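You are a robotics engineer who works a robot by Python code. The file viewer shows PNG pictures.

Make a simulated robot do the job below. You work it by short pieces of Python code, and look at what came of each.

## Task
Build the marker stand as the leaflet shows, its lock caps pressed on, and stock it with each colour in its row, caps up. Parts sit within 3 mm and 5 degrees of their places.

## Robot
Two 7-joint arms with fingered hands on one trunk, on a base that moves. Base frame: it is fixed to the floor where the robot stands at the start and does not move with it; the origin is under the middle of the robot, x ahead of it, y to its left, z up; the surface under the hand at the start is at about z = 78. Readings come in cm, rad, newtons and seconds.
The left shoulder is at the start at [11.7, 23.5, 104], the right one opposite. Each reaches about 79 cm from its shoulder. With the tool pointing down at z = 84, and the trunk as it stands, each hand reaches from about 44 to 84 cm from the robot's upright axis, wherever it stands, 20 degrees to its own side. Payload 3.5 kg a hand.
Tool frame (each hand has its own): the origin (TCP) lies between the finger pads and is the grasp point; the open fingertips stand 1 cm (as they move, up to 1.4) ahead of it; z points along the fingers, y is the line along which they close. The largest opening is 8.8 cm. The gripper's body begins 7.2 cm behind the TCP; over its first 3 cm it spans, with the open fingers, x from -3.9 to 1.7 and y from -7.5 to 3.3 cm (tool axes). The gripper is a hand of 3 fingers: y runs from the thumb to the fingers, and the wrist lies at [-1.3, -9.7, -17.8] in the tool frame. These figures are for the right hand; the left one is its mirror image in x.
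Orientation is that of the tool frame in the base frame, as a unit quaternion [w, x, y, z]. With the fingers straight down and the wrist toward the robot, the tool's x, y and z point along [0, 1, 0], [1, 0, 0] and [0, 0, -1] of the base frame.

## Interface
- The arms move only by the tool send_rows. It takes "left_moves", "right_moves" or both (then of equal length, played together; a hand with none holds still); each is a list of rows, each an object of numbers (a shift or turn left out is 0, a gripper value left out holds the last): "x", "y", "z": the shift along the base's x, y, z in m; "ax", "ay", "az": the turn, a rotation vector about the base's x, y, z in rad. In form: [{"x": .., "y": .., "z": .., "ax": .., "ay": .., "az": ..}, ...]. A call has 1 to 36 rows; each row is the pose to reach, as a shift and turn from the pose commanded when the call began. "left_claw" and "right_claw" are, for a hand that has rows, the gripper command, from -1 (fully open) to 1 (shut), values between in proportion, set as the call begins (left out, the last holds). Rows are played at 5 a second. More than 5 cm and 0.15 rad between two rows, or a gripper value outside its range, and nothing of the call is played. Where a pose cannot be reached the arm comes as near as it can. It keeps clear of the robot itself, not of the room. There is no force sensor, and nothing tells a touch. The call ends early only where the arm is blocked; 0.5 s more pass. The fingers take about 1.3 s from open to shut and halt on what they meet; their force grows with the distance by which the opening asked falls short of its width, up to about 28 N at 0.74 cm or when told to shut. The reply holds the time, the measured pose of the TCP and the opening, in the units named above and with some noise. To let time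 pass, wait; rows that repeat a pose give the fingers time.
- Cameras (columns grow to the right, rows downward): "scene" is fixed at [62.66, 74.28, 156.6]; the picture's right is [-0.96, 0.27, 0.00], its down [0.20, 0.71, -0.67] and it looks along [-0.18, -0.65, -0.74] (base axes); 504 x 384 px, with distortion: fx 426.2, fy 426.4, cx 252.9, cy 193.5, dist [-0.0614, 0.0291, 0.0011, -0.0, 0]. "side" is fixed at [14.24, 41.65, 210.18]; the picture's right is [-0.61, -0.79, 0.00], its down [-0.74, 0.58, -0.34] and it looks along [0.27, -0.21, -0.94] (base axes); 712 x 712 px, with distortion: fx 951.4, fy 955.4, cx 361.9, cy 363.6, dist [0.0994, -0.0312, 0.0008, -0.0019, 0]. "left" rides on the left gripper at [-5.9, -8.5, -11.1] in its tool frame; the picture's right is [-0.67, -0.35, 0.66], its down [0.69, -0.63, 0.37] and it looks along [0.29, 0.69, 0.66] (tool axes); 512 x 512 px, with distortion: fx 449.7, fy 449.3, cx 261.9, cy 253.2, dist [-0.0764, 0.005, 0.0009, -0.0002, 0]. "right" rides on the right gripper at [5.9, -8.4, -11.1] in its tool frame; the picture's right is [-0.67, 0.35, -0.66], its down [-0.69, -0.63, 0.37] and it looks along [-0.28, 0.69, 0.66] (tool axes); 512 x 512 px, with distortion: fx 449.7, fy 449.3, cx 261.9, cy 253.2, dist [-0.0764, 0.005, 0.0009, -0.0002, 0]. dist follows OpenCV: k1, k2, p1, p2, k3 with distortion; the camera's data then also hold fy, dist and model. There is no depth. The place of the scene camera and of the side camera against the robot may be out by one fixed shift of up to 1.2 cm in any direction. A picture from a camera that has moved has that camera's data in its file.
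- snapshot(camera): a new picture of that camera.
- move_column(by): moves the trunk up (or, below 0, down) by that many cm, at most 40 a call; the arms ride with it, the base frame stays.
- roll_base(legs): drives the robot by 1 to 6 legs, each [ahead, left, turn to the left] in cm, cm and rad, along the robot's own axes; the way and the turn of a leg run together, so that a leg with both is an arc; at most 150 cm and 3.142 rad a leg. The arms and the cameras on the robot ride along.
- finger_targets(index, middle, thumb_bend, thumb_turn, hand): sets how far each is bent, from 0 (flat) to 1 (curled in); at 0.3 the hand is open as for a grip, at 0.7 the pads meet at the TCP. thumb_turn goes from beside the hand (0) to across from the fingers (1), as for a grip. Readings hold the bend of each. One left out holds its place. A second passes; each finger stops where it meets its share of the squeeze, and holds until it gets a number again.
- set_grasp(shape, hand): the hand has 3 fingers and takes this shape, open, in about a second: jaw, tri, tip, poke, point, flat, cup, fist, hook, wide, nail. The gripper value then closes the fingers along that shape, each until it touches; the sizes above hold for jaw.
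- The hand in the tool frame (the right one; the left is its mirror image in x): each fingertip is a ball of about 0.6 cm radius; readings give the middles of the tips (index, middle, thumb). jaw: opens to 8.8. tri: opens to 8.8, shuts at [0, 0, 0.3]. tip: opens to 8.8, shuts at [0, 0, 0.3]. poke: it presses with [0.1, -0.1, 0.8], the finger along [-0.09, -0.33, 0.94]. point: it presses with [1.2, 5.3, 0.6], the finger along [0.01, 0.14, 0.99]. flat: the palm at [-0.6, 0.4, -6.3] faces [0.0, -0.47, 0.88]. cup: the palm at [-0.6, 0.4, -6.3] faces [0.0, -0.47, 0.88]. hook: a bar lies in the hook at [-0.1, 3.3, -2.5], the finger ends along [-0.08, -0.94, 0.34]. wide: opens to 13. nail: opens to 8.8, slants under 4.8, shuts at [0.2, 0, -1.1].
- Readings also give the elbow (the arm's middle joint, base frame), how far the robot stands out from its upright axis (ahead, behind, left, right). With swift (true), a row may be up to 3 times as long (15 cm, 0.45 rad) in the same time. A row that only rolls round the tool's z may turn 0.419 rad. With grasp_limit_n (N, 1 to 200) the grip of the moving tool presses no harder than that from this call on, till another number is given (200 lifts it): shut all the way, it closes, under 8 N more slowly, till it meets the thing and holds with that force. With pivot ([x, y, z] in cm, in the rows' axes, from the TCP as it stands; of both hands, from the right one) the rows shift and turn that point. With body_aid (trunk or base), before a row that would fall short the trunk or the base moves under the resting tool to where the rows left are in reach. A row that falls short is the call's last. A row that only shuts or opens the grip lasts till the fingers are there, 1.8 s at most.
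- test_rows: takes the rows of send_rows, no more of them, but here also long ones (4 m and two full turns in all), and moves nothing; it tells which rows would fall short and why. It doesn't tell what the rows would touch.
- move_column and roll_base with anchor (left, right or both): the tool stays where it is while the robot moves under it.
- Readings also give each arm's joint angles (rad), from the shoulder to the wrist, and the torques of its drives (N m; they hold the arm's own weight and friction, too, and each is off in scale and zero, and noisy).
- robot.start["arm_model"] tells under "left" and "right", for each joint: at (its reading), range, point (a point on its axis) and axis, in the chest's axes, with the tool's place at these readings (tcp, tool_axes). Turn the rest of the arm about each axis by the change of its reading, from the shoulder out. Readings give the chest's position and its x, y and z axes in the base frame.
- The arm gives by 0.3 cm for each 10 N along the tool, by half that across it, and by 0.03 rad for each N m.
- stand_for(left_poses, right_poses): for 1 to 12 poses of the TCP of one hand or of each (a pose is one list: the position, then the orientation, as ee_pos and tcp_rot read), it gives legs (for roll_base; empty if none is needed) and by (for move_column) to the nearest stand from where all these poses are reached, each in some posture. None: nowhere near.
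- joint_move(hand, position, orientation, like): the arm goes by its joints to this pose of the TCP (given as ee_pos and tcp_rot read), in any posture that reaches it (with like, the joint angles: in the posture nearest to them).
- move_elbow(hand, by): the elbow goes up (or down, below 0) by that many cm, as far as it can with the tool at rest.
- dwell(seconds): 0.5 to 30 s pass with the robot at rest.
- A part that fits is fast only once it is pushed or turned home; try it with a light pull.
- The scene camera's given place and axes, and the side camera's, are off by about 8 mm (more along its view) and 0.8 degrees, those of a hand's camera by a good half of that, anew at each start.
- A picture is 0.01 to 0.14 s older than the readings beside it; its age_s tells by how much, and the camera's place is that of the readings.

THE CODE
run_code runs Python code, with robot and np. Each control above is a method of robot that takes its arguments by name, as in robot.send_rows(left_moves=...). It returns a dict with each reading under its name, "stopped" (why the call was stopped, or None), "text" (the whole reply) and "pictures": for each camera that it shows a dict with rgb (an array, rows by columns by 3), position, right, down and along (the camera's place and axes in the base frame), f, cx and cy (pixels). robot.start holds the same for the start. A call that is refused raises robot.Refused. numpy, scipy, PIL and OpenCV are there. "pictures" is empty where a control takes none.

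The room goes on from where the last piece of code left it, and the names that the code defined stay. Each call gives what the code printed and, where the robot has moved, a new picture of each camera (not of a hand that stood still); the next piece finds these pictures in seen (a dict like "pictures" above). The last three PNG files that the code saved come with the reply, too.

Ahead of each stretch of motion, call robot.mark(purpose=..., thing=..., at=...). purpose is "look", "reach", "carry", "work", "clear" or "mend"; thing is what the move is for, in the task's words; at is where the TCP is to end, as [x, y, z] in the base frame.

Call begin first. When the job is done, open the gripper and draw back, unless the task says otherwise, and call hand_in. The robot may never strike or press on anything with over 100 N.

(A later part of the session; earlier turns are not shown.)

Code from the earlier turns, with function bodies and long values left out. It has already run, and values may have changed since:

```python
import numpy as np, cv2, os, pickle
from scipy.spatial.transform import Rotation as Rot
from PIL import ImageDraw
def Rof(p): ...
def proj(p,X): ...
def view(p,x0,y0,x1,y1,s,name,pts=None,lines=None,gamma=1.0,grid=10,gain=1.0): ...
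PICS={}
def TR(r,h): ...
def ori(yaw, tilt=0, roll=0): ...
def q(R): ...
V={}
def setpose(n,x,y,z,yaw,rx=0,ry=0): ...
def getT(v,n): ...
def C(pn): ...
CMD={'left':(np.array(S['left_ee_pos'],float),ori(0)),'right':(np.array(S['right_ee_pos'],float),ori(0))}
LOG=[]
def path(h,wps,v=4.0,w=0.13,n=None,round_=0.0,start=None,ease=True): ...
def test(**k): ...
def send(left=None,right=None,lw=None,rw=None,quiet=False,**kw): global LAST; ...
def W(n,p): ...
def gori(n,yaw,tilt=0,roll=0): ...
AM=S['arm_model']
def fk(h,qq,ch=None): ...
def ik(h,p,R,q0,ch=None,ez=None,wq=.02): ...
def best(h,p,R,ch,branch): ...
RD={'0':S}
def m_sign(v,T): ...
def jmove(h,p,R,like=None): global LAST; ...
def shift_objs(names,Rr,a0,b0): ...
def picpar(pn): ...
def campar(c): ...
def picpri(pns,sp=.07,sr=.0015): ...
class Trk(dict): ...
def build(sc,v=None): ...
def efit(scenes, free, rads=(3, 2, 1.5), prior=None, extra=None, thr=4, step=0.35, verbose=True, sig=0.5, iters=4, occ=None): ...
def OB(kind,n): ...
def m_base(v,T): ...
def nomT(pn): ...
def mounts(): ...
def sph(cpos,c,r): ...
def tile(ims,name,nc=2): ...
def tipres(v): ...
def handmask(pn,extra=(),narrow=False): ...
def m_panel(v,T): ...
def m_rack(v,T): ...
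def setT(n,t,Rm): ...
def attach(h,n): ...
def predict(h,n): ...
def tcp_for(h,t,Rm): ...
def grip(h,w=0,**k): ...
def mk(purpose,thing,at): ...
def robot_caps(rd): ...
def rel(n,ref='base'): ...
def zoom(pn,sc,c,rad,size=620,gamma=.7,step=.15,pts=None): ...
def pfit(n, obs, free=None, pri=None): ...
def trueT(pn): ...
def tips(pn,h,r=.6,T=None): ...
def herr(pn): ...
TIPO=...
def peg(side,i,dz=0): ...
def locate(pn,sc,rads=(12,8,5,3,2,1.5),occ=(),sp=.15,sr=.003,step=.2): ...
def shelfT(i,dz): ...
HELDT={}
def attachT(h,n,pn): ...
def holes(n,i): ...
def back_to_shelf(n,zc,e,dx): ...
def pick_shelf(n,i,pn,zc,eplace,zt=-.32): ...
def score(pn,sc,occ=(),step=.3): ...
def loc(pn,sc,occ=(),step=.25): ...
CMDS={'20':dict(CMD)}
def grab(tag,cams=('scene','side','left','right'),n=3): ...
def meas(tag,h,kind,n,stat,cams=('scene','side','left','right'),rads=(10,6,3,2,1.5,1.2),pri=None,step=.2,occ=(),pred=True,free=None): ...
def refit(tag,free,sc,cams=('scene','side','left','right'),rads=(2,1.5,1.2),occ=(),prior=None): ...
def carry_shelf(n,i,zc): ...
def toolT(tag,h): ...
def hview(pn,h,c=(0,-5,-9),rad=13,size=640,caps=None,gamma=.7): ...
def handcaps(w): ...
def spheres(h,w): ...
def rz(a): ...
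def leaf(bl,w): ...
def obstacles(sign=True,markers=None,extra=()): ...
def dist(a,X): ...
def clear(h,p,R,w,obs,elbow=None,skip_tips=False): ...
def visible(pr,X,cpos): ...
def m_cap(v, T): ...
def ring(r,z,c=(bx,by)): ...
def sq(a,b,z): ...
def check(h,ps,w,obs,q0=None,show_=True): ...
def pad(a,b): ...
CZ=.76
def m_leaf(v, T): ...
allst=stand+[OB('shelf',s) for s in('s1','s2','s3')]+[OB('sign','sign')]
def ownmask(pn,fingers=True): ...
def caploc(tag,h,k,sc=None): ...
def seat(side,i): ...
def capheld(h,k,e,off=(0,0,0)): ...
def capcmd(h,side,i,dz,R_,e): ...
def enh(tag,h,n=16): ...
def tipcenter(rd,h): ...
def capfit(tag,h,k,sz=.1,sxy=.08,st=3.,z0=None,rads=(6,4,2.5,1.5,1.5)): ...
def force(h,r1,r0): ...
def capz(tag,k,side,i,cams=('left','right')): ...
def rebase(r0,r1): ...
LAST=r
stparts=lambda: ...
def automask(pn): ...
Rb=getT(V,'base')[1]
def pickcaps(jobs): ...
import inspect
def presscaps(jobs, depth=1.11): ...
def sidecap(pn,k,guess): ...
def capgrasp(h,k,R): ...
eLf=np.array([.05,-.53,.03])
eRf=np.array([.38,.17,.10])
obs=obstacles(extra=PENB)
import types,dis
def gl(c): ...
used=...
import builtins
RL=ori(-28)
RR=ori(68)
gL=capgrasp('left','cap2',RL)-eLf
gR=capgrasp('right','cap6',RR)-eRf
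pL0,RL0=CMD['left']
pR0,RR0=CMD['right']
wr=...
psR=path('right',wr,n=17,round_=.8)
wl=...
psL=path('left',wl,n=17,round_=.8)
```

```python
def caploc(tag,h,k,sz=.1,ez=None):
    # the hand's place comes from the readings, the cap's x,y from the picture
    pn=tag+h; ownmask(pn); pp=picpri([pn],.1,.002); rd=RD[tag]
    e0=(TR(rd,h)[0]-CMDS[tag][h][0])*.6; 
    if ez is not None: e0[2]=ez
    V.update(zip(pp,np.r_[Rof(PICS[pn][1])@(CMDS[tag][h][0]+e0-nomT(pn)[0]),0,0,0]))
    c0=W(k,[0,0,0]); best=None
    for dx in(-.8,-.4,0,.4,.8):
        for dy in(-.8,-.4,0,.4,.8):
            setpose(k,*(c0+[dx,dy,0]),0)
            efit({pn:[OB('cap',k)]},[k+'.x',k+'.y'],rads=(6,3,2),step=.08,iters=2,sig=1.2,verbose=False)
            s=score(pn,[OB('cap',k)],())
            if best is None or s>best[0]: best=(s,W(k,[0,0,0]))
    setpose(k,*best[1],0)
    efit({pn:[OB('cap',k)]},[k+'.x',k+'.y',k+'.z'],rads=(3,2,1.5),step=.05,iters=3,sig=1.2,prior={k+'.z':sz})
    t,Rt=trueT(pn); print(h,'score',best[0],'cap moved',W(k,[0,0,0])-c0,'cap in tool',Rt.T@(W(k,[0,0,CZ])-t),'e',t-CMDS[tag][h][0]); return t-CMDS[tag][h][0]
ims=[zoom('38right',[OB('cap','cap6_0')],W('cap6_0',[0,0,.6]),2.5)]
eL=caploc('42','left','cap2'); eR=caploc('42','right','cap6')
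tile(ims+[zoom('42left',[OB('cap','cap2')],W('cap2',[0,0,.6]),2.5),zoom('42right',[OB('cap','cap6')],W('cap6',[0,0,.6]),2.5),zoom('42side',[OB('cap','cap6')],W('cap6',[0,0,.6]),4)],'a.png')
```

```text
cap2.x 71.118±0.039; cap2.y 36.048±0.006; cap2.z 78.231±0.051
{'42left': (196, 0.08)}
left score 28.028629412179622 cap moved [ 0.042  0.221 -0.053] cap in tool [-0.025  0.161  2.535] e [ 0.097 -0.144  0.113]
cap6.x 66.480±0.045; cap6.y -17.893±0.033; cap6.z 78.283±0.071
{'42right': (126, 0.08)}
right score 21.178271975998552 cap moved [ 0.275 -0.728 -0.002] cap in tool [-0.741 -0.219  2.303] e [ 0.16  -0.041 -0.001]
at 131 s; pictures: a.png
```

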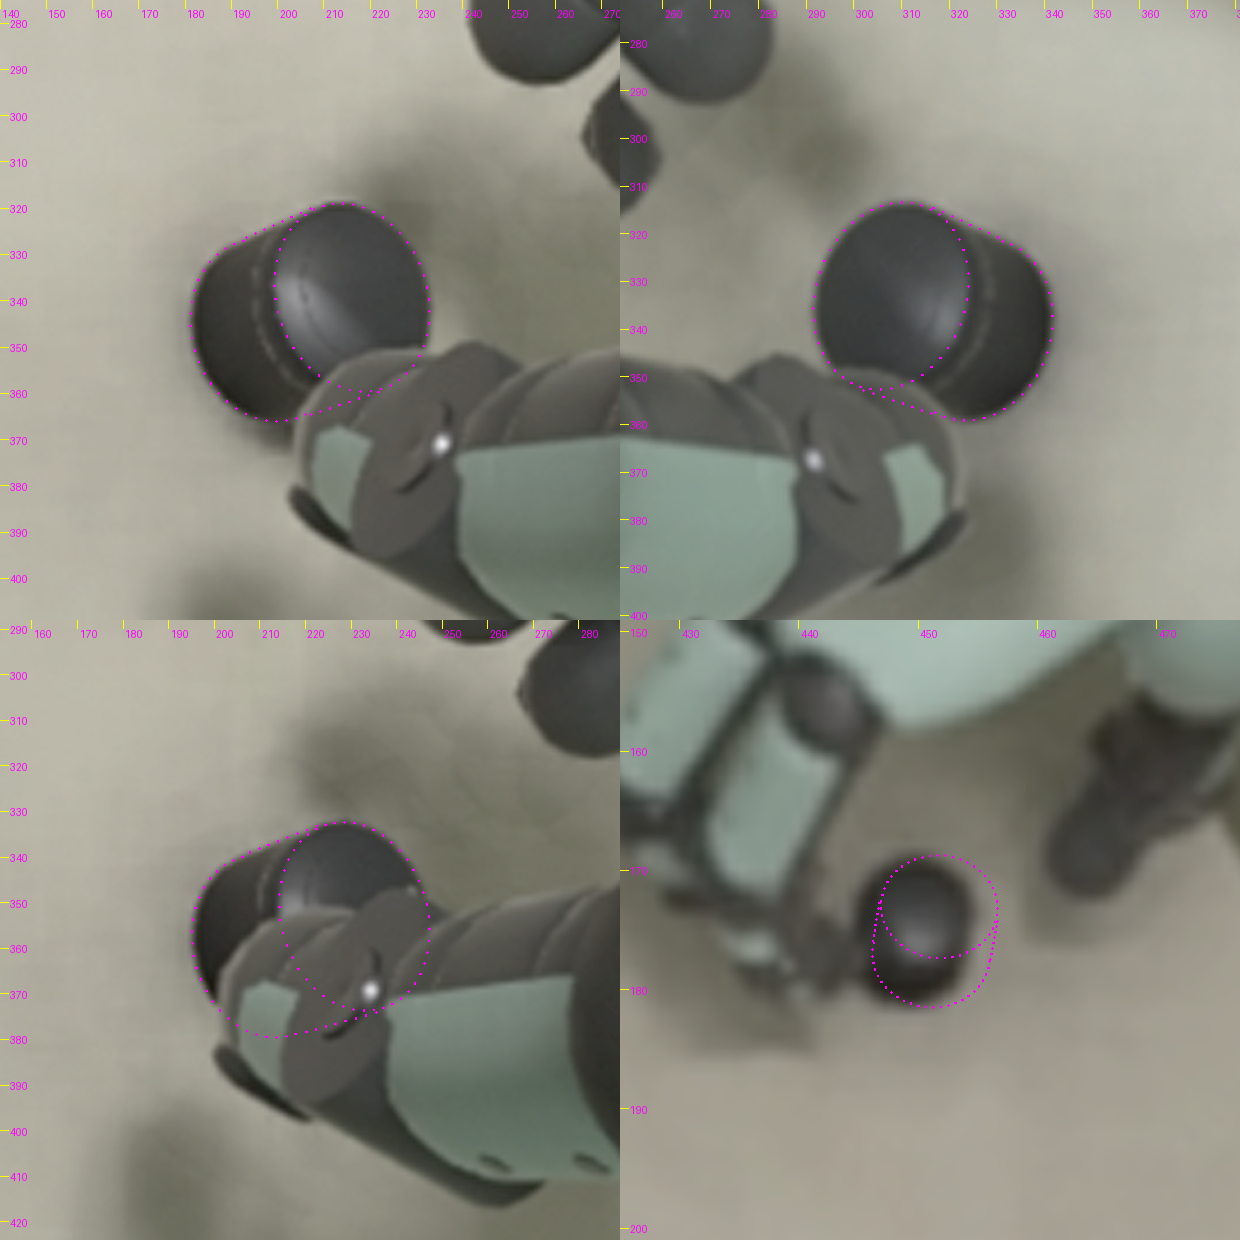

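```python
def tipview(pn,s=7,bb=None):
    h=PICS[pn][0]; rd=RD[pn[:-len(h)]]; t,Rt=trueT(pn); p=C(pn); u=proj(p,t).astype(int); bb=bb or [u[0]-55,u[1]-55,u[0]+55,u[1]+75]
    im=view(p,*bb,s,None,gamma=.5); d=ImageDraw.Draw(im)
    for f in rd[h+'_fingertips']:
        X=t+Rt@f; q=(proj(p,X)-bb[:2])*s; rr=.6*p['f']/((X-p['position'])@p['along'])*s; d.ellipse([q[0]-rr,q[1]-rr,q[0]+rr,q[1]+rr],outline=(255,0,255))
    return im
tile([tipview('42left',5.5),tipview('42right',5.5),tipview('38left',5.5),tipview('38right',5.5)],'a.png')
print([ (h,[round(V[k],4) for k in campar(h)]) for h in('left','right')],TIPO)
for r_ in LOG[-14:]: print(r_['time'] if 'time' in r_ else '',r_['right_ee_pos'],r_['right_grip_width'],r_['right_fingertips'])
```

```text
[('left', [np.float64(-0.0006), np.float64(0.3044), np.float64(-0.6409), np.float64(-0.0063), np.float64(0.0004), np.float64(0.0094)]), ('right', [np.float64(-0.0039), np.float64(0.359), np.float64(-0.1433), np.float64(-0.0087), np.float64(-0.0033), np.float64(-0.0018)])] [('2right', 'right', 0, (284.5, 227)), ('2right', 'right', 1, (305, 251.5)), ('2right', 'right', 2, (179, 463)), ('1left', 'left', 0, (241.5, 228)), ('1left', 'left', 1, (220, 251.5)), ('1left', 'left', 2, (344, 453)), ('14left', 'left', 0, (258.5, 256)), ('14left', 'left', 1, (233, 278)), ('14right', 'right', 0, (258, 274)), ('14right', 'right', 1, (286, 297))]
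104.4 [37.91, -6.9, 99.07] 3.06 [[0.48, 2.16, 0.29], [-0.89, 2.16, 0.35], [0.0, -2.24, 0.27]]
105.3 [37.91, -6.89, 99.07] 3.06 [[0.48, 2.16, 0.29], [-0.89, 2.16, 0.35], [0.0, -2.24, 0.27]]
107.5 [37.92, -6.87, 99.06] 3.06 [[0.48, 2.16, 0.29], [-0.89, 2.16, 0.35], [0.0, -2.24, 0.27]]
109.5 [48.09, -7.6, 99.1] 3.06 [[0.48, 2.16, 0.29], [-0.89, 2.16, 0.35], [0.0, -2.24, 0.27]]
112.5 [64.3, -15.73, 81.64] 2.64 [[0.44, 1.9, 0.35], [-0.92, 1.88, 0.19], [-0.03, -1.87, 0.19]]
113.8 [64.0, -15.87, 79.38] 2.64 [[0.44, 1.9, 0.35], [-0.92, 1.88, 0.19], [-0.03, -1.87, 0.19]]
115.5 [64.0, -15.88, 79.37] 0.9 [[0.46, 0.47, 0.22], [-0.93, 0.69, 0.24], [-0.01, -0.51, 0.06]]
119.6 [36.87, 3.57, 90.23] 0.0 [[0.43, 0.32, 0.45], [-1.01, 0.32, 0.24], [-0.09, -0.27, 0.26]]
120.7 [36.89, 3.55, 90.23] 0.0 [[0.43, 0.32, 0.45], [-1.01, 0.32, 0.24], [-0.09, -0.27, 0.26]]
123.1 [36.9, 3.55, 90.22] 0.0 [[0.43, 0.32, 0.45], [-1.01, 0.32, 0.24], [-0.09, -0.27, 0.26]]
124.4 [36.9, 3.55, 90.22] 0.0 [[0.43, 0.32, 0.45], [-1.01, 0.32, 0.24], [-0.09, -0.27, 0.26]]
125.6 [36.8, 3.57, 90.12] 0.0 [[0.43, 0.32, 0.45], [-1.01, 0.32, 0.24], [-0.09, -0.27, 0.26]]
126.6 [36.82, 3.54, 90.19] 0.0 [[0.43, 0.32, 0.45], [-1.01, 0.32, 0.24], [-0.09, -0.27, 0.26]]
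131.1 [65.97, -17.44, 81.34] 2.45 [[0.43, 1.89, 0.45], [-0.91, 2.04, 0.38], [-0.05, -1.97, 0.28]]
at 131 s; pictures: a.png
```

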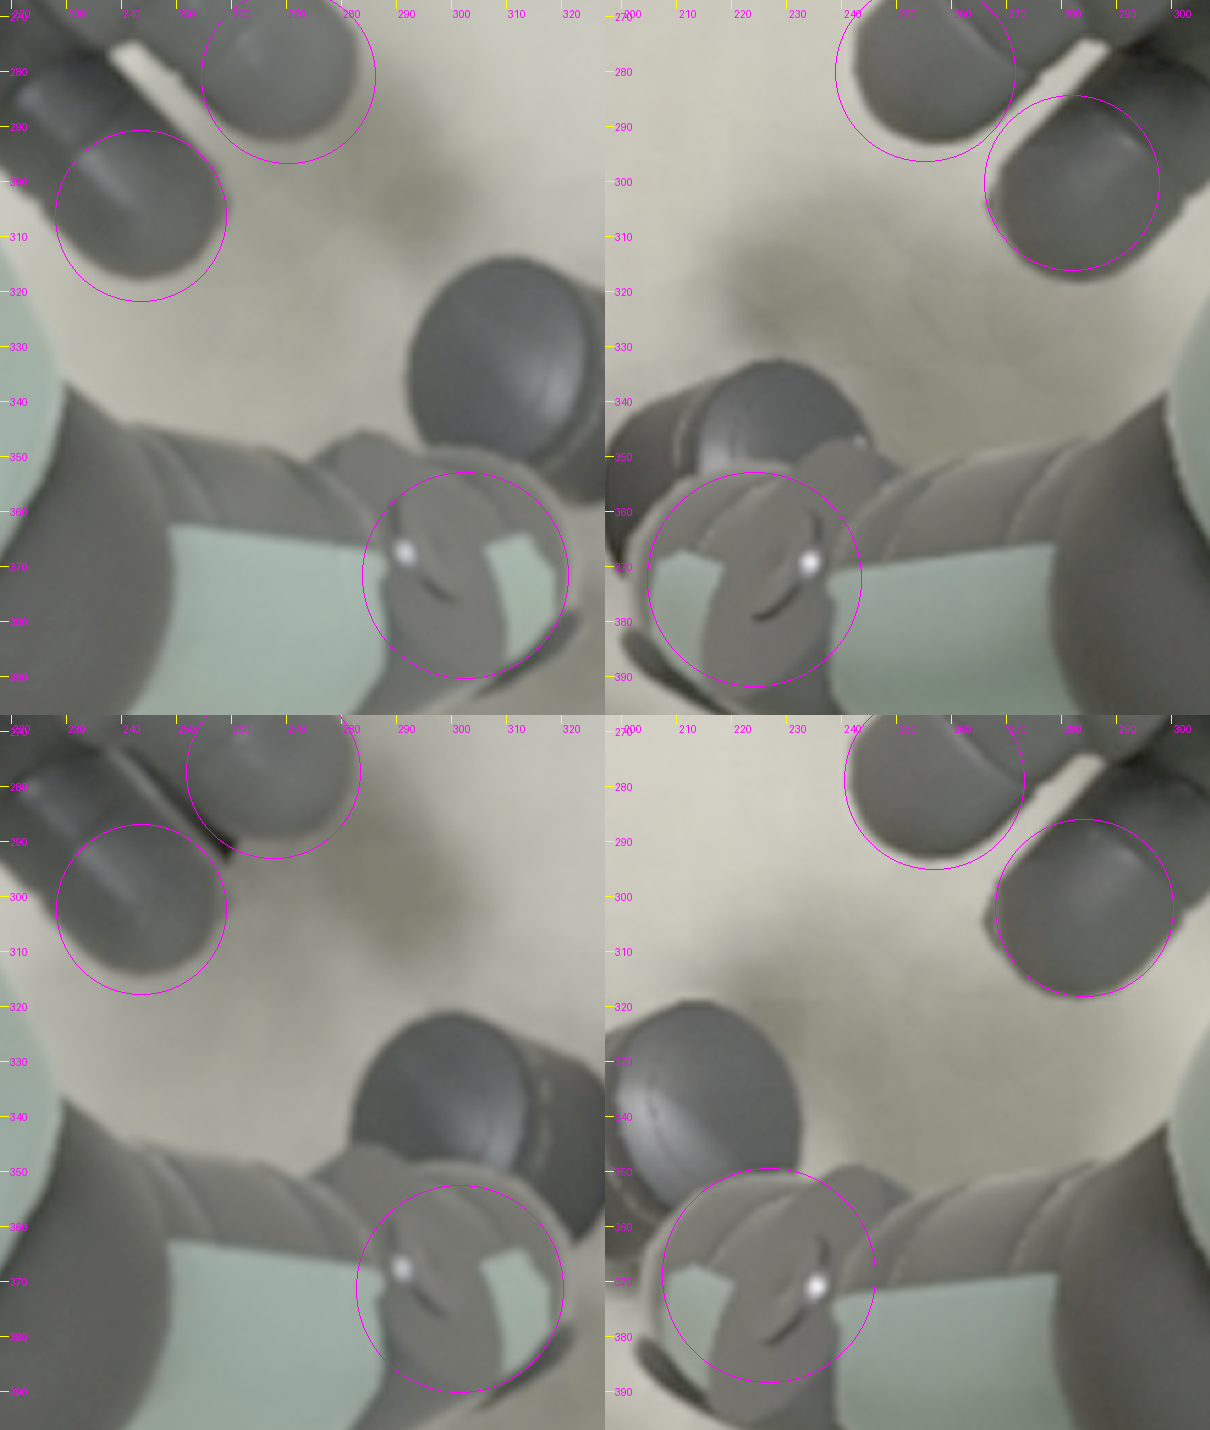

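```python
def descend(tag,jobs,keep=.5):
    # jobs {hand:cap}; aims in reading space
    ps={}; tg={}
    for h,k in jobs.items():
        R_=CMD[h][1]; t,_=trueT(tag+h); rd=TR(RD[tag],h)[0]; tg[h]=capgrasp(h,k,R_)+(rd-t)
        g=tg[h]-(rd-CMDS[tag][h][0])*[keep,keep,1]; ps[h]=path(h,[(g+[0,0,1.3],R_,1.),(g,R_,.8)],n=4); setT(k+'_0',*getT(V,k))
    r=send(**ps,quiet=True)
    for h in jobs: print(h,'off target (tool axes)',CMD[h][1].inv().apply(TR(r,h)[0]-tg[h]),'force',force(h,r,RD[tag]))
    return tg
def closecaps(jobs,tg,gain=1.):
    ps={}
    for h in jobs:
        d=(tg[h]-TR(LAST,h)[0])*[gain,gain,0]; d=d if np.linalg.norm(d)>.08 else 0*d
        ps[h]=[(CMD[h][0]+d,CMD[h][1])]
    r=send(**{h:q*3 for h,q in ps.items()},**{h[0]+'w':0 for h in jobs},grasp_limit_n=8)
    for h in jobs:
        c=tipcenter(r,h); print(h,'tip centre',c); R_=CMD[h][1]
        HELDT[h]=(np.array([c[0]*.75,c[1],.2])+R_.inv().apply([0,0,-CZ]),R_.inv())
    return r
jobs={'left':'cap2','right':'cap6'}
mk('reach','lock cap',capgrasp('right','cap6',RR))
tg=descend('42',jobs)
grab('43',('left','right'))
for h,k in jobs.items():
    setT('tmpc',*getT(V,k)); caploc('43',h,'tmpc',ez=(trueT('42'+h)[0]-TR(RD['42'],h)[0]+TR(LAST,h)[0]-CMD[h][0])[2]); 
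    jobs_im=globals().setdefault('IM',{}); jobs_im[h]=zoom('43'+h,[OB('cap','tmpc')],W('tmpc',[0,0,.6]),2.5,gamma=.5)
tile([IM['left'],IM['right']],'a.png')
```

```text
left off target (tool axes) [-0.015  0.172  0.044] force [-0.1  0.3  0.2]
right off target (tool axes) [-0.091  0.002 -0.23 ] force [ 0.6 -0.5 -0. ]
tmpc.x 71.098±0.063; tmpc.y 36.112±0.007; tmpc.z 78.217±0.071
{'43left': (134, 0.14)}
left score 16.293188333428102 cap moved [-0.02   0.064 -0.014] cap in tool [ 0.204 -0.12   0.171] e [ 0.136 -0.129  0.069]
tmpc.x 66.634±0.044; tmpc.y -17.850±0.033; tmpc.z 78.310±0.064
{'43right': (184, 0.2)}
right score 21.611202218886888 cap moved [0.154 0.043 0.027] cap in tool [-0.114  0.168  0.403] e [ 0.132 -0.039  0.229]
at 133 s; pictures: scene, right, left, side, a.png
```

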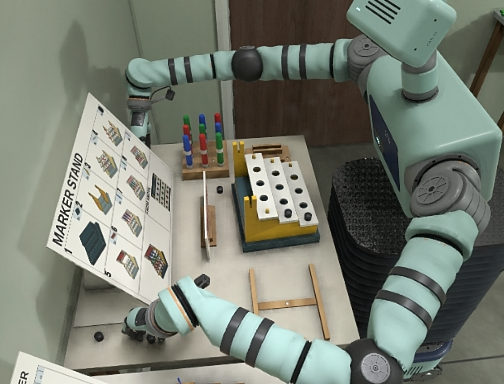

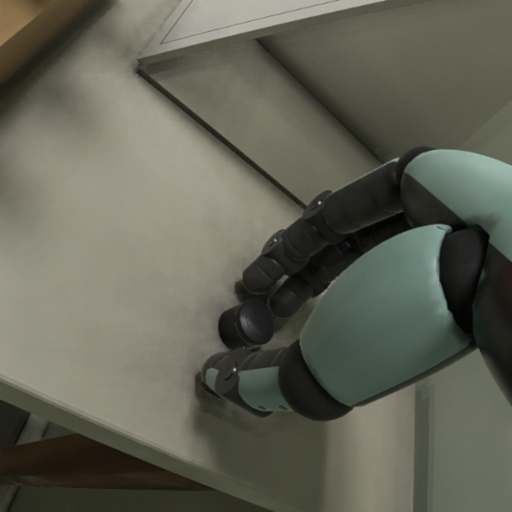

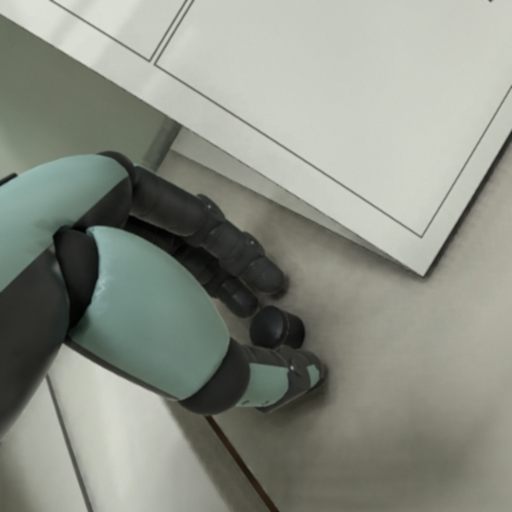

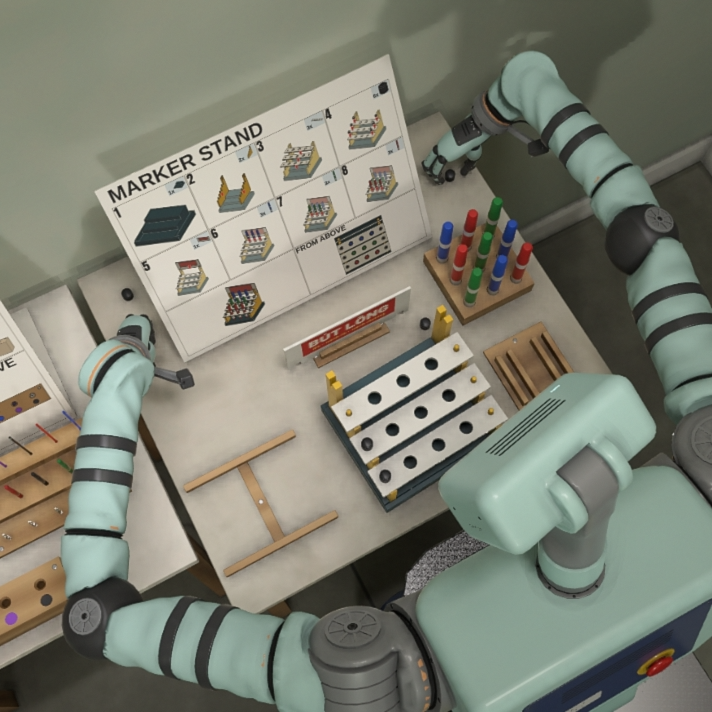

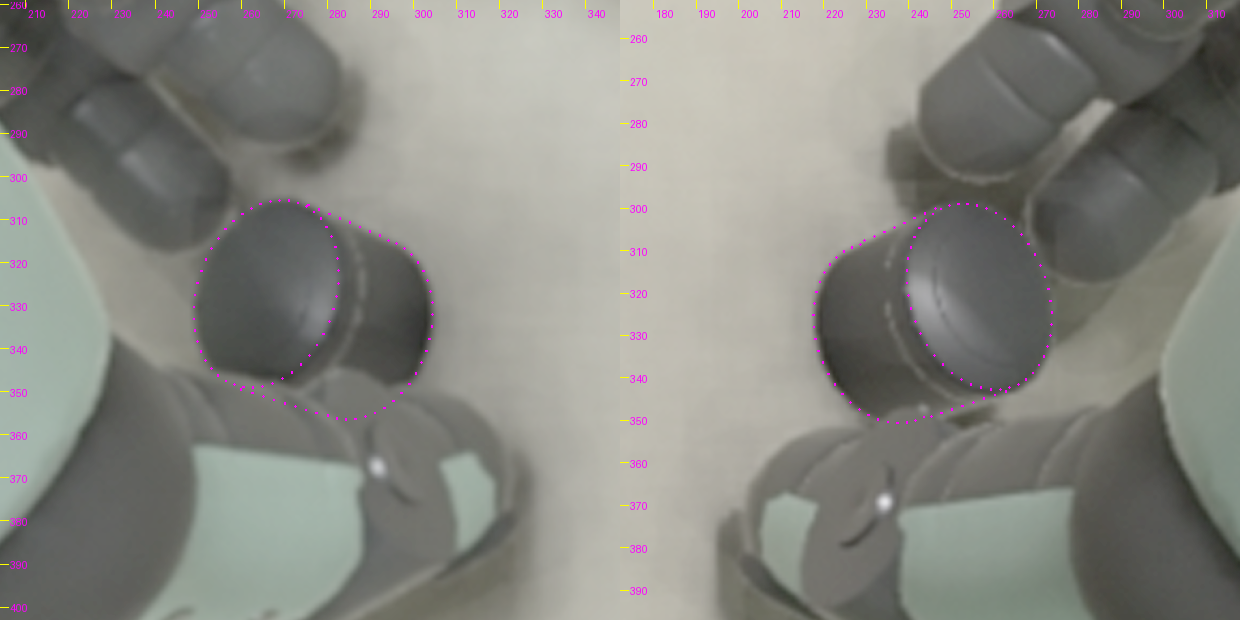

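```python
dl=CMD['left'][1].apply([.06,-.15,.08]); dr=CMD['right'][1].apply([0,.08,.32])
r=send(left=[(CMD['left'][0]+dl,CMD['left'][1])],right=[(CMD['right'][0]+dr,CMD['right'][1])])
for h in jobs: print(force(h,r,RD['43']), CMD[h][1].inv().apply(TR(r,h)[0]-TR(RD['43'],h)[0]))
def closecaps(hs):
    r=send(**{h:[CMD[h]] for h in hs},**{h[0]+'w':0 for h in hs},grasp_limit_n=8)
    for h in hs:
        c=tipcenter(r,h); print(h,'tip centre',c); R_=CMD[h][1]
        HELDT[h]=(np.array([c[0]*.75,c[1],.2])+R_.inv().apply([0,0,-CZ]),R_.inv())
    return r
r=closecaps(jobs)
grab('44',('left','right'))
ims=[]
for h,k in jobs.items():
    for k1,k2 in zip(picpar('44'+h),picpar('43'+h)): V[k1]=V[k2]
    enh('44',h); ims+=capfit('44',h,k,sz=.2,sxy=.12,st=4)
tile(ims,'a.png')
```

```text
left t=133.6 [71.01 35.8  79.29] err [ 0.14  -0.327  0.291] [-0.06  0.1   0.26] w 2.45 tips [[-0.45, 1.92, 0.48], [1.02, 1.88, 0.38], [0.04, -2.0, 0.36]] 
   q [1.082, 1.148, -0.712, 1.548, 1.477, -1.171, 0.611] tq [12.06, 8.12, 5.61, 0.6, 0.02, 0.22, 0.04] elb [39.25, 58.48, 96.49]
right t=133.6 [ 66.58 -18.    79.02] err [ 0.219 -0.151  0.096] [-0.04 -0.22 -0.01] w 2.43 tips [[0.43, 1.89, 0.45], [-0.91, 2.04, 0.38], [-0.05, -1.97, 0.28]] 
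   q [1.525, 0.703, -0.892, 0.476, 2.374, -1.642, -0.895] tq [15.44, 5.24, 2.66, 0.93, 0.25, 0.13, 0.03] elb [35.76, -21.24, 99.2]
[ 0.7 -0.3 -0.5] [-0.08  -0.172 -0.07 ]
[-0.7  0.3  1.5] [-0.032  0.002  0.45 ]
left t=135.0 [71.05 35.83 79.28] err [ 0.18  -0.297  0.281] [-0.06  0.1   0.26] w 0.68 tips [[-0.53, 0.4, 0.33], [0.89, 1.05, 0.46], [-0.07, -0.87, 0.2]] 
   q [1.084, 1.148, -0.712, 1.546, 1.478, -1.171, 0.607] tq [11.9, 7.87, 5.44, 0.38, -0.01, 0.27, 0.0] elb [39.25, 58.48, 96.49]
right t=135.0 [ 66.6 -18.   79. ] err [ 0.239 -0.151  0.076] [-0.04 -0.22 -0.01] w 0.69 tips [[0.45, 0.89, 0.22], [-0.94, 1.09, 0.44], [0.04, -1.01, 0.27]] 
   q [1.527, 0.703, -0.894, 0.476, 2.372, -1.642, -0.895] tq [14.92, 5.97, 3.0, 1.19, 0.35, 0.15, 0.08] elb [35.76, -21.24, 99.2]
left tip centre [0.489 0.051 1.077]
right tip centre [-0.377  0.074  1.162]
cap2.x 71.376±0.108; cap2.y 36.489±0.017; cap2.z 78.181±0.102; cap2.rx 4.135±1.053; cap2.ry -1.371±2.243
{'44eleft': (85, 0.44)}
tips centre [0.489 0.051 1.077] cap centre in tool [0.46  0.093 0.118]
cap6.x 66.942±0.072; cap6.y -18.051±0.062; cap6.z 78.183±0.093; cap6.rx -0.179±1.269; cap6.ry 0.380±0.736
{'44eright': (128, 0.17)}
tips centre [-0.377  0.074  1.162] cap centre in tool [-0.297  0.123  0.165]
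at 135 s; pictures: scene, right, left, side, a.png
```

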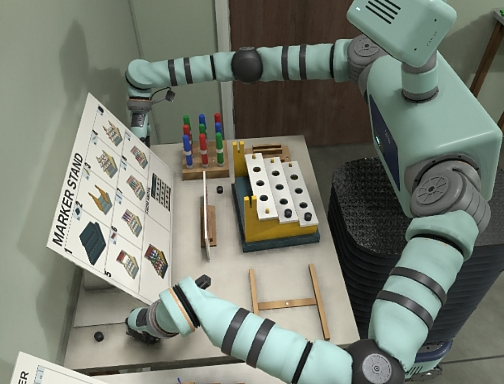

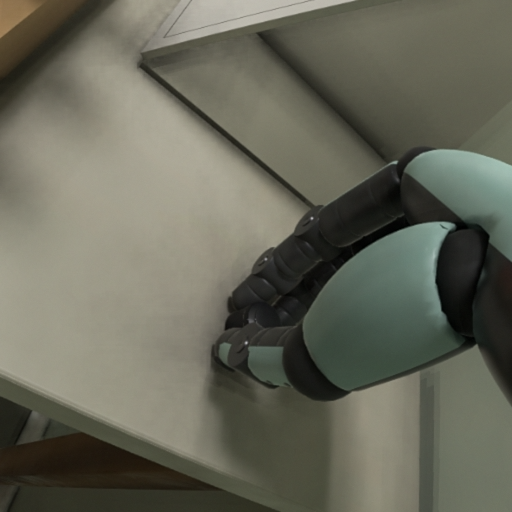

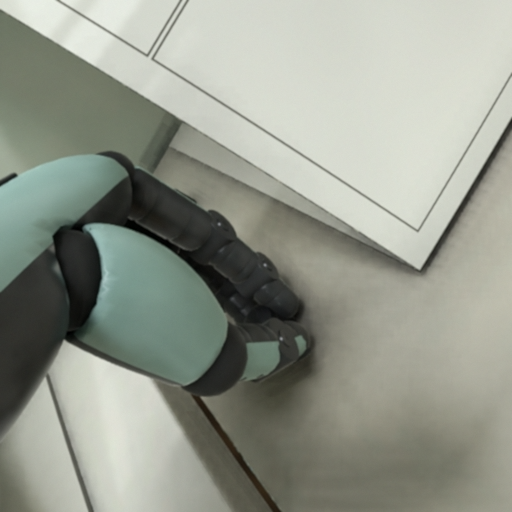

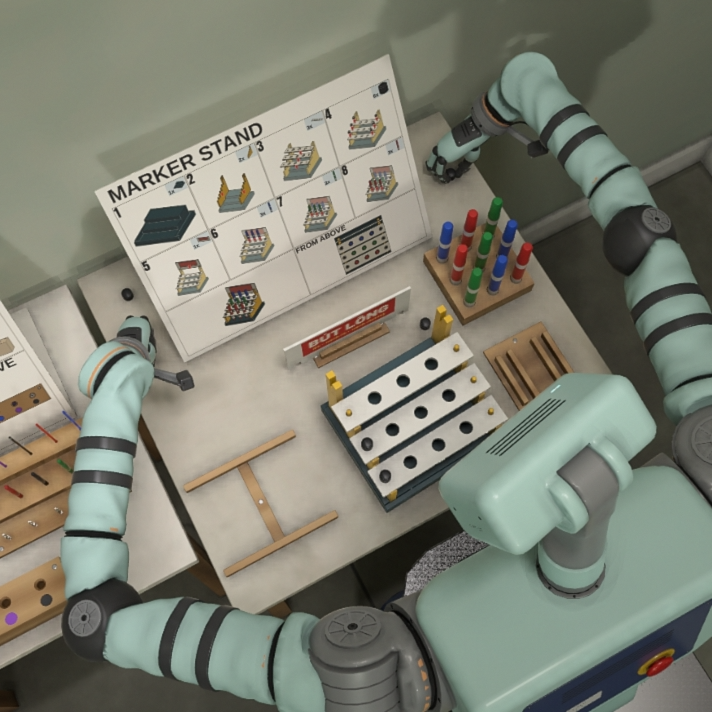

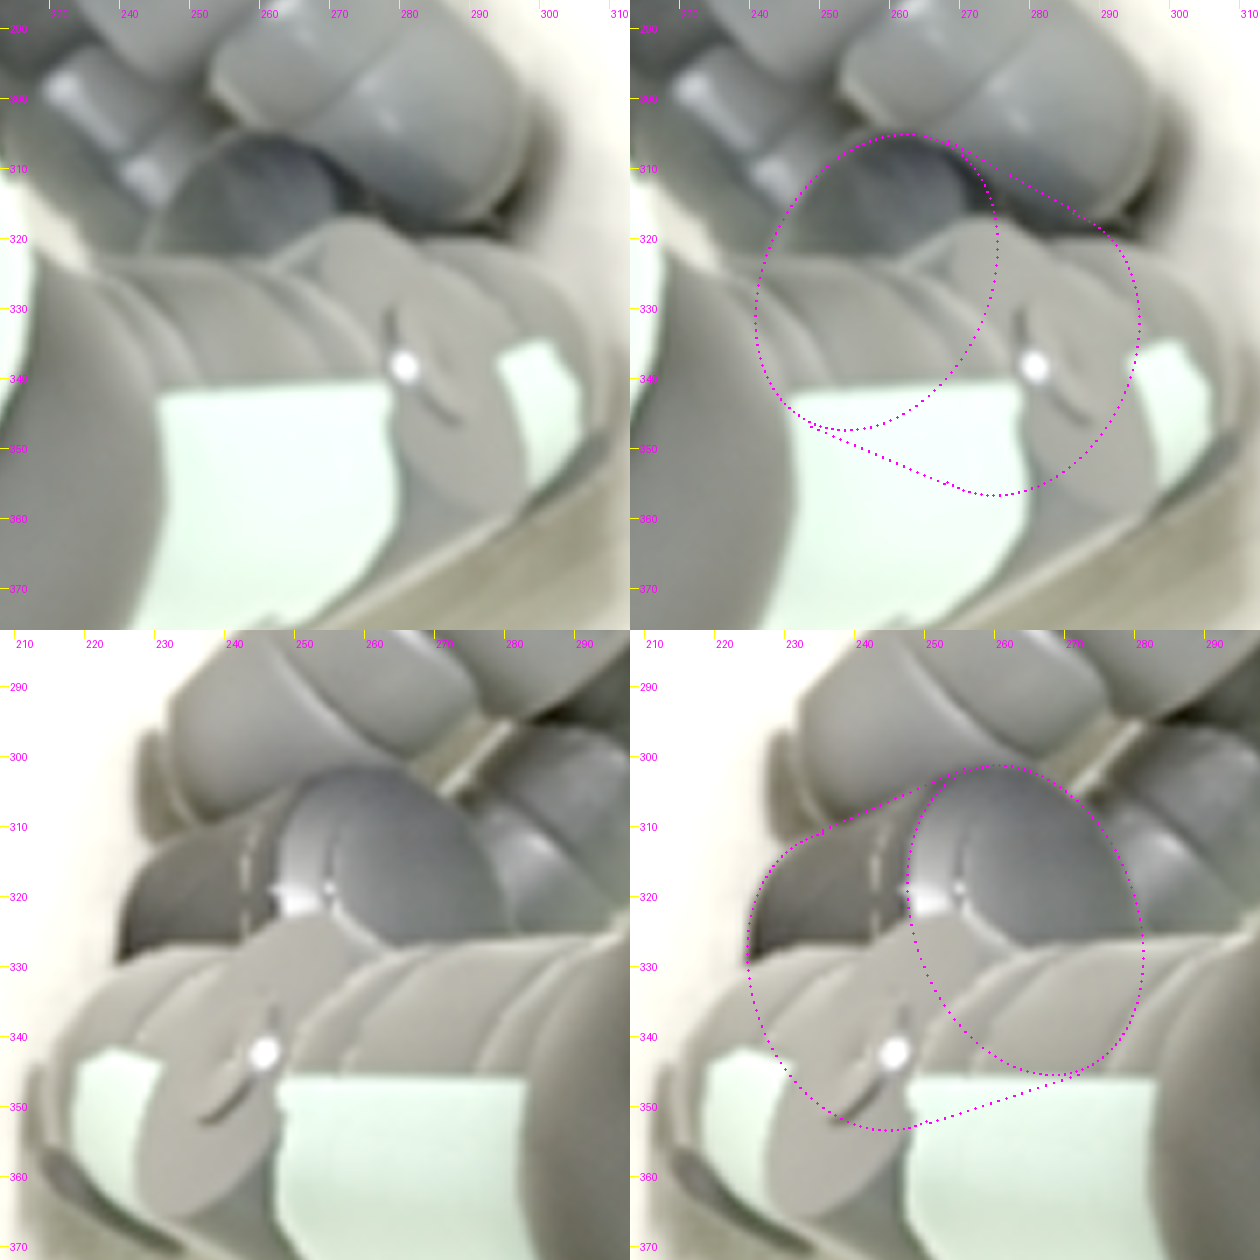

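```python
def capgrasp(h,k,R): return W(k,[0,0,CZ])-R.apply([0,.05,.15])
h='left'; pc,Rc_=CMD[h]; g=pc+Rc_.apply([.55,.1,0])
mk('mend','lock cap',g)
r=send(left=[(pc,Rc_),(pc,Rc_),(g,Rc_)],lw=2.7)
grab('45',('left',))
setpose('cap2',71.38,36.45,78.23,0)
caploc('45',h,'cap2',ez=(trueT('42'+h)[0]-TR(RD['42'],h)[0]+TR(LAST,h)[0]-CMD[h][0])[2])
tile([zoom('45'+h,[OB('cap','cap2')],W('cap2',[0,0,.6]),2.5,gamma=.5)],'a.png',1); print(r['right_fingertips'])
```

```text
left t=137.0 [71.37 36.32 79.24] err [ 0.153 -0.246  0.241] [-0.02  0.26  0.1 ] w 2.75 tips [[-0.51, 1.88, 0.32], [0.81, 2.02, 0.35], [0.06, -2.02, 0.19]] 
   q [1.084, 1.147, -0.709, 1.527, 1.489, -1.168, 0.585] tq [12.11, 7.49, 5.36, 0.86, -0.1, 0.23, 0.1] elb [39.25, 58.48, 96.49]
cap2.x 71.147±0.052; cap2.y 36.471±0.006; cap2.z 78.297±0.059
{'45left': (158, 0.14)}
left score 19.08798725942083 cap moved [-0.233  0.021  0.067] cap in tool [-0.03  -0.167  0.113] e [ 0.092 -0.147  0.17 ]
[[0.45, 0.89, 0.22], [-0.91, 0.98, 0.43], [0.04, -1.01, 0.27]]
at 137 s; pictures: scene, left, side, a.png
```

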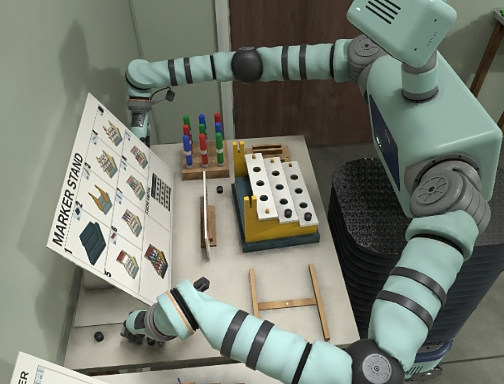

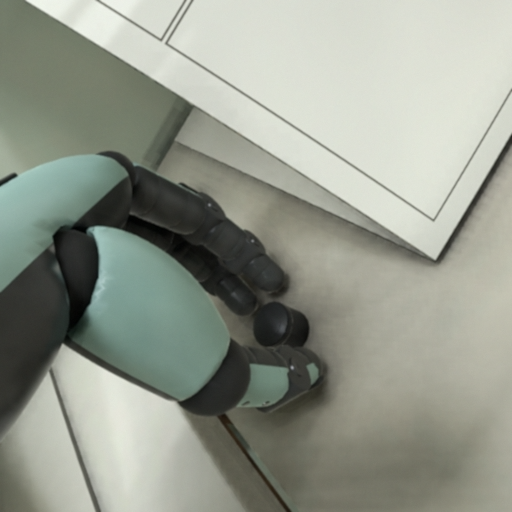

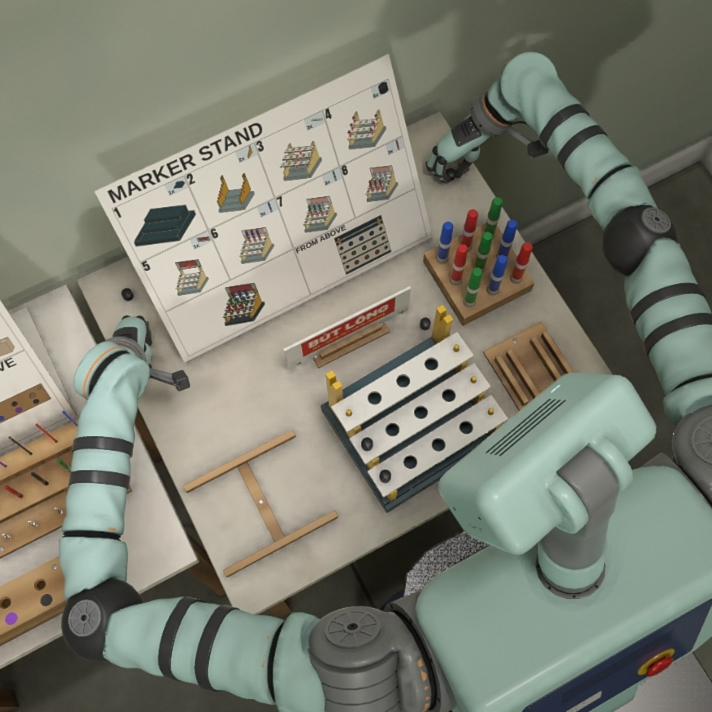

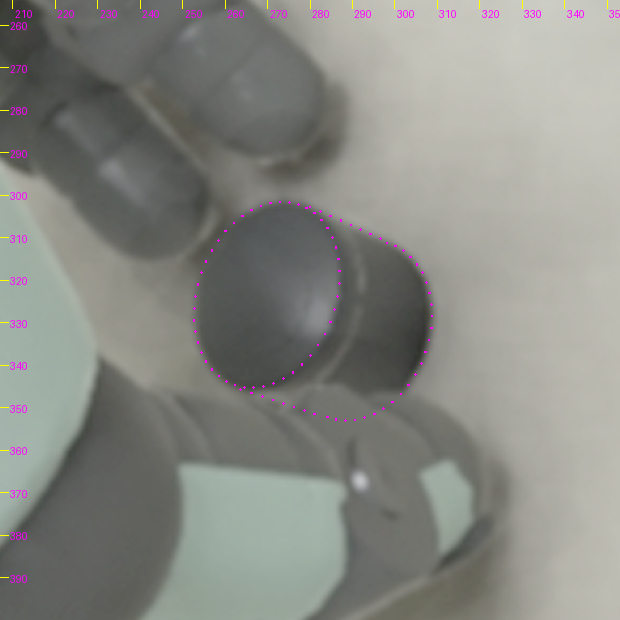

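```python
r=closecaps(['left'])
grab('46',('left',))
for k1,k2 in zip(picpar('46left'),picpar('45left')): V[k1]=V[k2]
enh('46','left'); ims=capfit('46','left','cap2',sz=.15,sxy=.12,st=3); tile(ims,'a.png')
for h,c in(('left',None),('right',None)):
    ctr=HELDT[h][0]+HELDT[h][1].apply([0,0,CZ]); Ri=CMD[h][1].inv(); HELDT[h]=(ctr+Ri.apply([0,0,-CZ]),Ri); print(h,ctr)
eL=np.array([.2,-.47,.2]); eR=np.array([.15,-.03,.2])
RLp=gori('base',-90); RRp=gori('base',90)
hL=capcmd('left',1,2,1.45,RLp,eL); hR=capcmd('right',-1,1,1.45,RRp,eR)
pL0,RL0=CMD['left']; pR0,RR0=CMD['right']
wl=[(pL0+[0,0,2],RL0,1.5),(pL0+[-2.5,1,7],RL0,3.),(np.array([56,33.5,93.]),ori(-55)),(hL+[-.3,6,3],RLp),(hL+[0,0,1.5],RLp,2.5),(hL,RLp,1.2)]
wr=[(pR0+[0,0,2],RR0,1.5),(pR0+[-.7,0,8],RR0,3.),(pR0+[-3,1,16],RR0),(np.array([53,-11,96.5]),ori(74)),(np.array([40,-2,96.]),ori(82)),(hR+[0,0,2.5],RRp,3.),(hR,RRp,1.2)]
psL=path('left',wl,n=19,round_=.8); psR=path('right',wr,n=19,round_=.8)
check('left',psL,.8,obs); check('right',psR,.8,obs)
for h,ps in(('left',psL),('right',psR)):
    print([clear(h,p,R,.8,obs) for p,R in ps])
print(clear('left',hL-[0,0,1.45],RLp,2.4,obs,skip_tips=True),clear('left',hL-[0,0,1.45],gori('base',-80),2.4,obs,skip_tips=True),clear('left',hL-[0,0,1.45],gori('base',-100),2.4,obs,skip_tips=True))
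test(left=psL,right=psR);
```

```text
left t=138.3 [71.37 36.32 79.25] err [ 0.153 -0.246  0.251] [-0.06  0.1   0.26] w 1.03 tips [[-0.52, 0.59, 0.28], [1.04, 0.99, 0.22], [-0.16, -1.22, 0.21]] 
   q [1.084, 1.147, -0.709, 1.529, 1.489, -1.168, 0.586] tq [11.72, 7.29, 5.35, 0.65, -0.04, 0.21, 0.08] elb [39.25, 58.48, 96.49]
left tip centre [ 0.5   -0.148  1.259]
cap2.x 71.355±0.089; cap2.y 36.764±0.014; cap2.z 78.163±0.093; cap2.rx -0.462±0.981; cap2.ry 4.149±1.346
{'46eleft': (117, 0.23)}
tips centre [ 0.5   -0.148  1.259] cap centre in tool [ 0.354 -0.078  0.254]
left [ 0.354 -0.078  0.254]
right [-0.297  0.123  0.165]
left rows 19 min clearance (1.31, 's3', 6, 18) ik err 0.00 margin 0.22 q [ 1.288  1.174 -0.644  2.281  2.183 -1.462  0.281] elbow [ 41.495  57.353 100.943]
right rows 19 min clearance (1.22, 's2', 6, 18) ik err 0.00 margin 0.16 q [ 1.433  1.211 -0.896  2.354  2.133 -1.253  0.149] elbow [ 26.234 -32.273 103.642]
[(2.64, 'leaflet', 2), (2.67, 'leaflet', 2), (2.82, 'leaflet', 2), (3.5, 'leaflet', 2), (4.96, 'leaflet', 4), (7.1, 'leaflet', 4), (10.14, 'leaflet', 3), (11.8, 'sign', 0), (11.2, 'p1', 2), (9.06, 'p1', 2), (7.33, 'p1', 2), (5.93, 'p1', 4), (4.65, 'p1', 4), (3.68, 'p1', 4), (2.72, 'p1', 4), (1.58, 'p1', 3), (1.34, 'p1', 3), (1.35, 'p1', 3), (1.31, 's3', 6)]
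[(6.06, 'leaflet', 2), (5.66, 'leaflet', 2), (5.12, 'leaflet', 2), (4.76, 'leaflet', 4), (4.29, 'leaflet', 4), (4.74, 'leaflet', 4), (6.13, 'm02', 6), (4.12, 'm02', 6), (3.85, 'm01', 3), (3.97, 'm11', 6), (3.88, 'm21', 6), (4.08, 'm20', 3), (4.04, 'p2', 3), (3.09, 'p2', 3), (3.54, 's3', 3), (2.5, 's3', 3), (1.88, 's3', 3), (1.4, 's3', 3), (1.22, 's2', 6)]
(1.04, 's3', 4) (1.04, 's3', 4) (1.03, 's3', 4)
every row is in reach
left fingertips at the last pose, as now bent (base frame): [[42.5, 20.0, 91.8], [43.9, 19.4, 91.8], [43.0, 21.7, 91.9]]
right fingertips at the last pose, as now bent (base frame): [[36.6, 4.8, 89.6], [38.0, 4.7, 89.5], [36.9, 2.8, 89.6]]
at 138 s; pictures: scene, left, side, a.png
```

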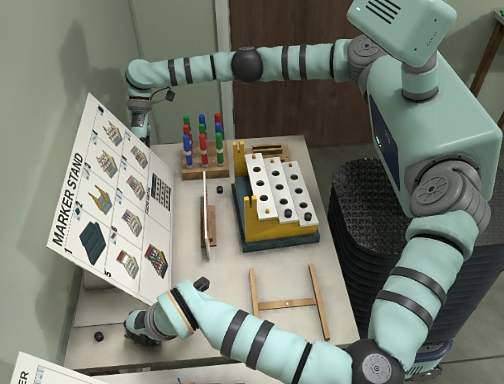

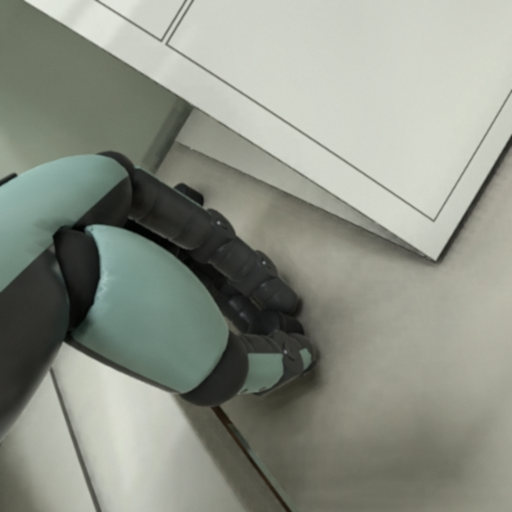

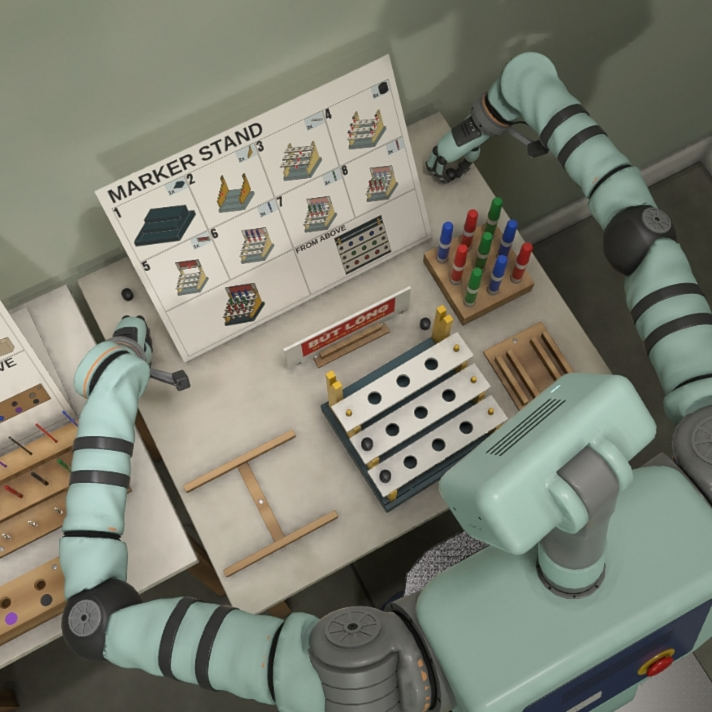

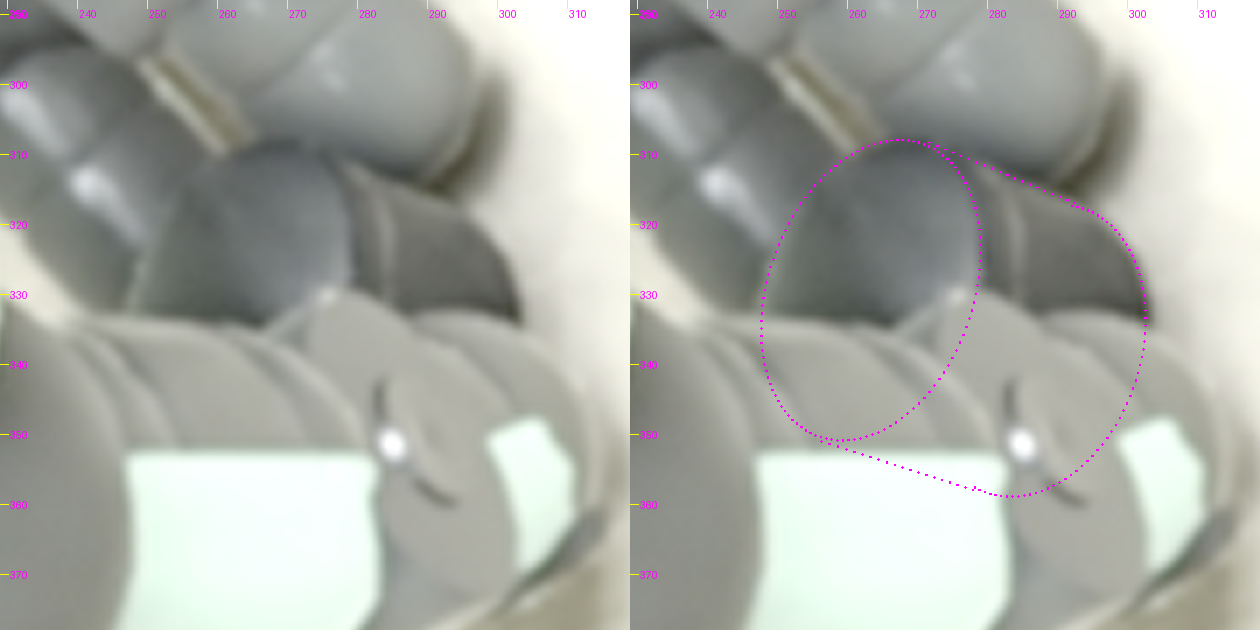

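```python
mk('carry','lock caps',hL)
r=send(left=psL,right=psR)
grab('47')
def hovercheck(tag,h,k,side,i,sz=.15):
    loc(tag+h,allst); e=herr(tag+h); enh(tag,h); ims=capfit(tag,h,k,sz=sz,sxy=.15,st=5)
    off=W(k,[0,0,0])-seat(side,i); print(k,'cap - seat',Rb.T@off,'tilt',V[k+'.rx'],V[k+'.ry']); return e,off,ims
eL,oL,i1=hovercheck('47','left','cap2',1,2); eR,oR,i2=hovercheck('47','right','cap6',-1,1)
tile(i1+i2,'a.png')
```

```text
left t=143.3 [42.99 20.49 92.2 ] err [ 0.14  -0.26   0.266] [0.35 0.1  0.18] w 0.75 tips [[-0.42, 0.36, 0.1], [0.93, 0.99, 0.33], [0.06, -1.13, 0.18]] 
   q [1.312, 1.169, -0.651, 2.278, 2.192, -1.473, 0.302] tq [10.28, 4.41, 4.5, -0.99, 0.06, 0.27, 0.07] elb [41.5, 57.13, 101.45]
right t=143.3 [36.92  3.82 89.95] err [ 0.198 -0.059  0.102] [-0.12 -0.11  0.07] w 0.64 tips [[0.45, 0.8, 0.31], [-0.96, 0.96, 0.32], [-0.1, -1.19, 0.31]] 
   q [1.464, 1.225, -0.922, 2.356, 2.138, -1.232, 0.141] tq [9.32, 3.74, 4.97, -0.99, 0.13, 0.25, 0.06] elb [26.1, -32.64, 104.34]
47left true [43.059 20.266 92.123] true-cmd [ 0.208 -0.484  0.188] [ 0.211 -0.042  0.189]
cap2.x 43.549±0.044; cap2.y 20.313±0.094; cap2.z 91.052±0.108; cap2.rx -0.625±2.427; cap2.ry 1.034±1.102
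{'47eleft': (108, 0.47)}
tips centre [ 0.628 -0.125  1.155] cap centre in tool [ 0.495 -0.107  0.312]
cap2 cap - seat [0.138 0.01  1.381] tilt -0.6254112538112649 1.034460260414436
47right true [36.938  3.845 89.95 ] true-cmd [ 0.216 -0.034  0.101] [-0.028 -0.148  0.015]
cap6.x 37.275±0.051; cap6.y 3.795±0.073; cap6.z 89.185±0.088; cap6.rx -0.755±1.236; cap6.ry -1.447±0.602
{'47eright': (139, 0.19)}
tips centre [-0.36  -0.047  1.172] cap centre in tool [-0.321 -0.005  0.006]
cap6 cap - seat [ 0.11  -0.133  1.512] tilt -0.7546081276679173 -1.4466194356062492
at 143 s; pictures: scene, right, left, side, a.png
```

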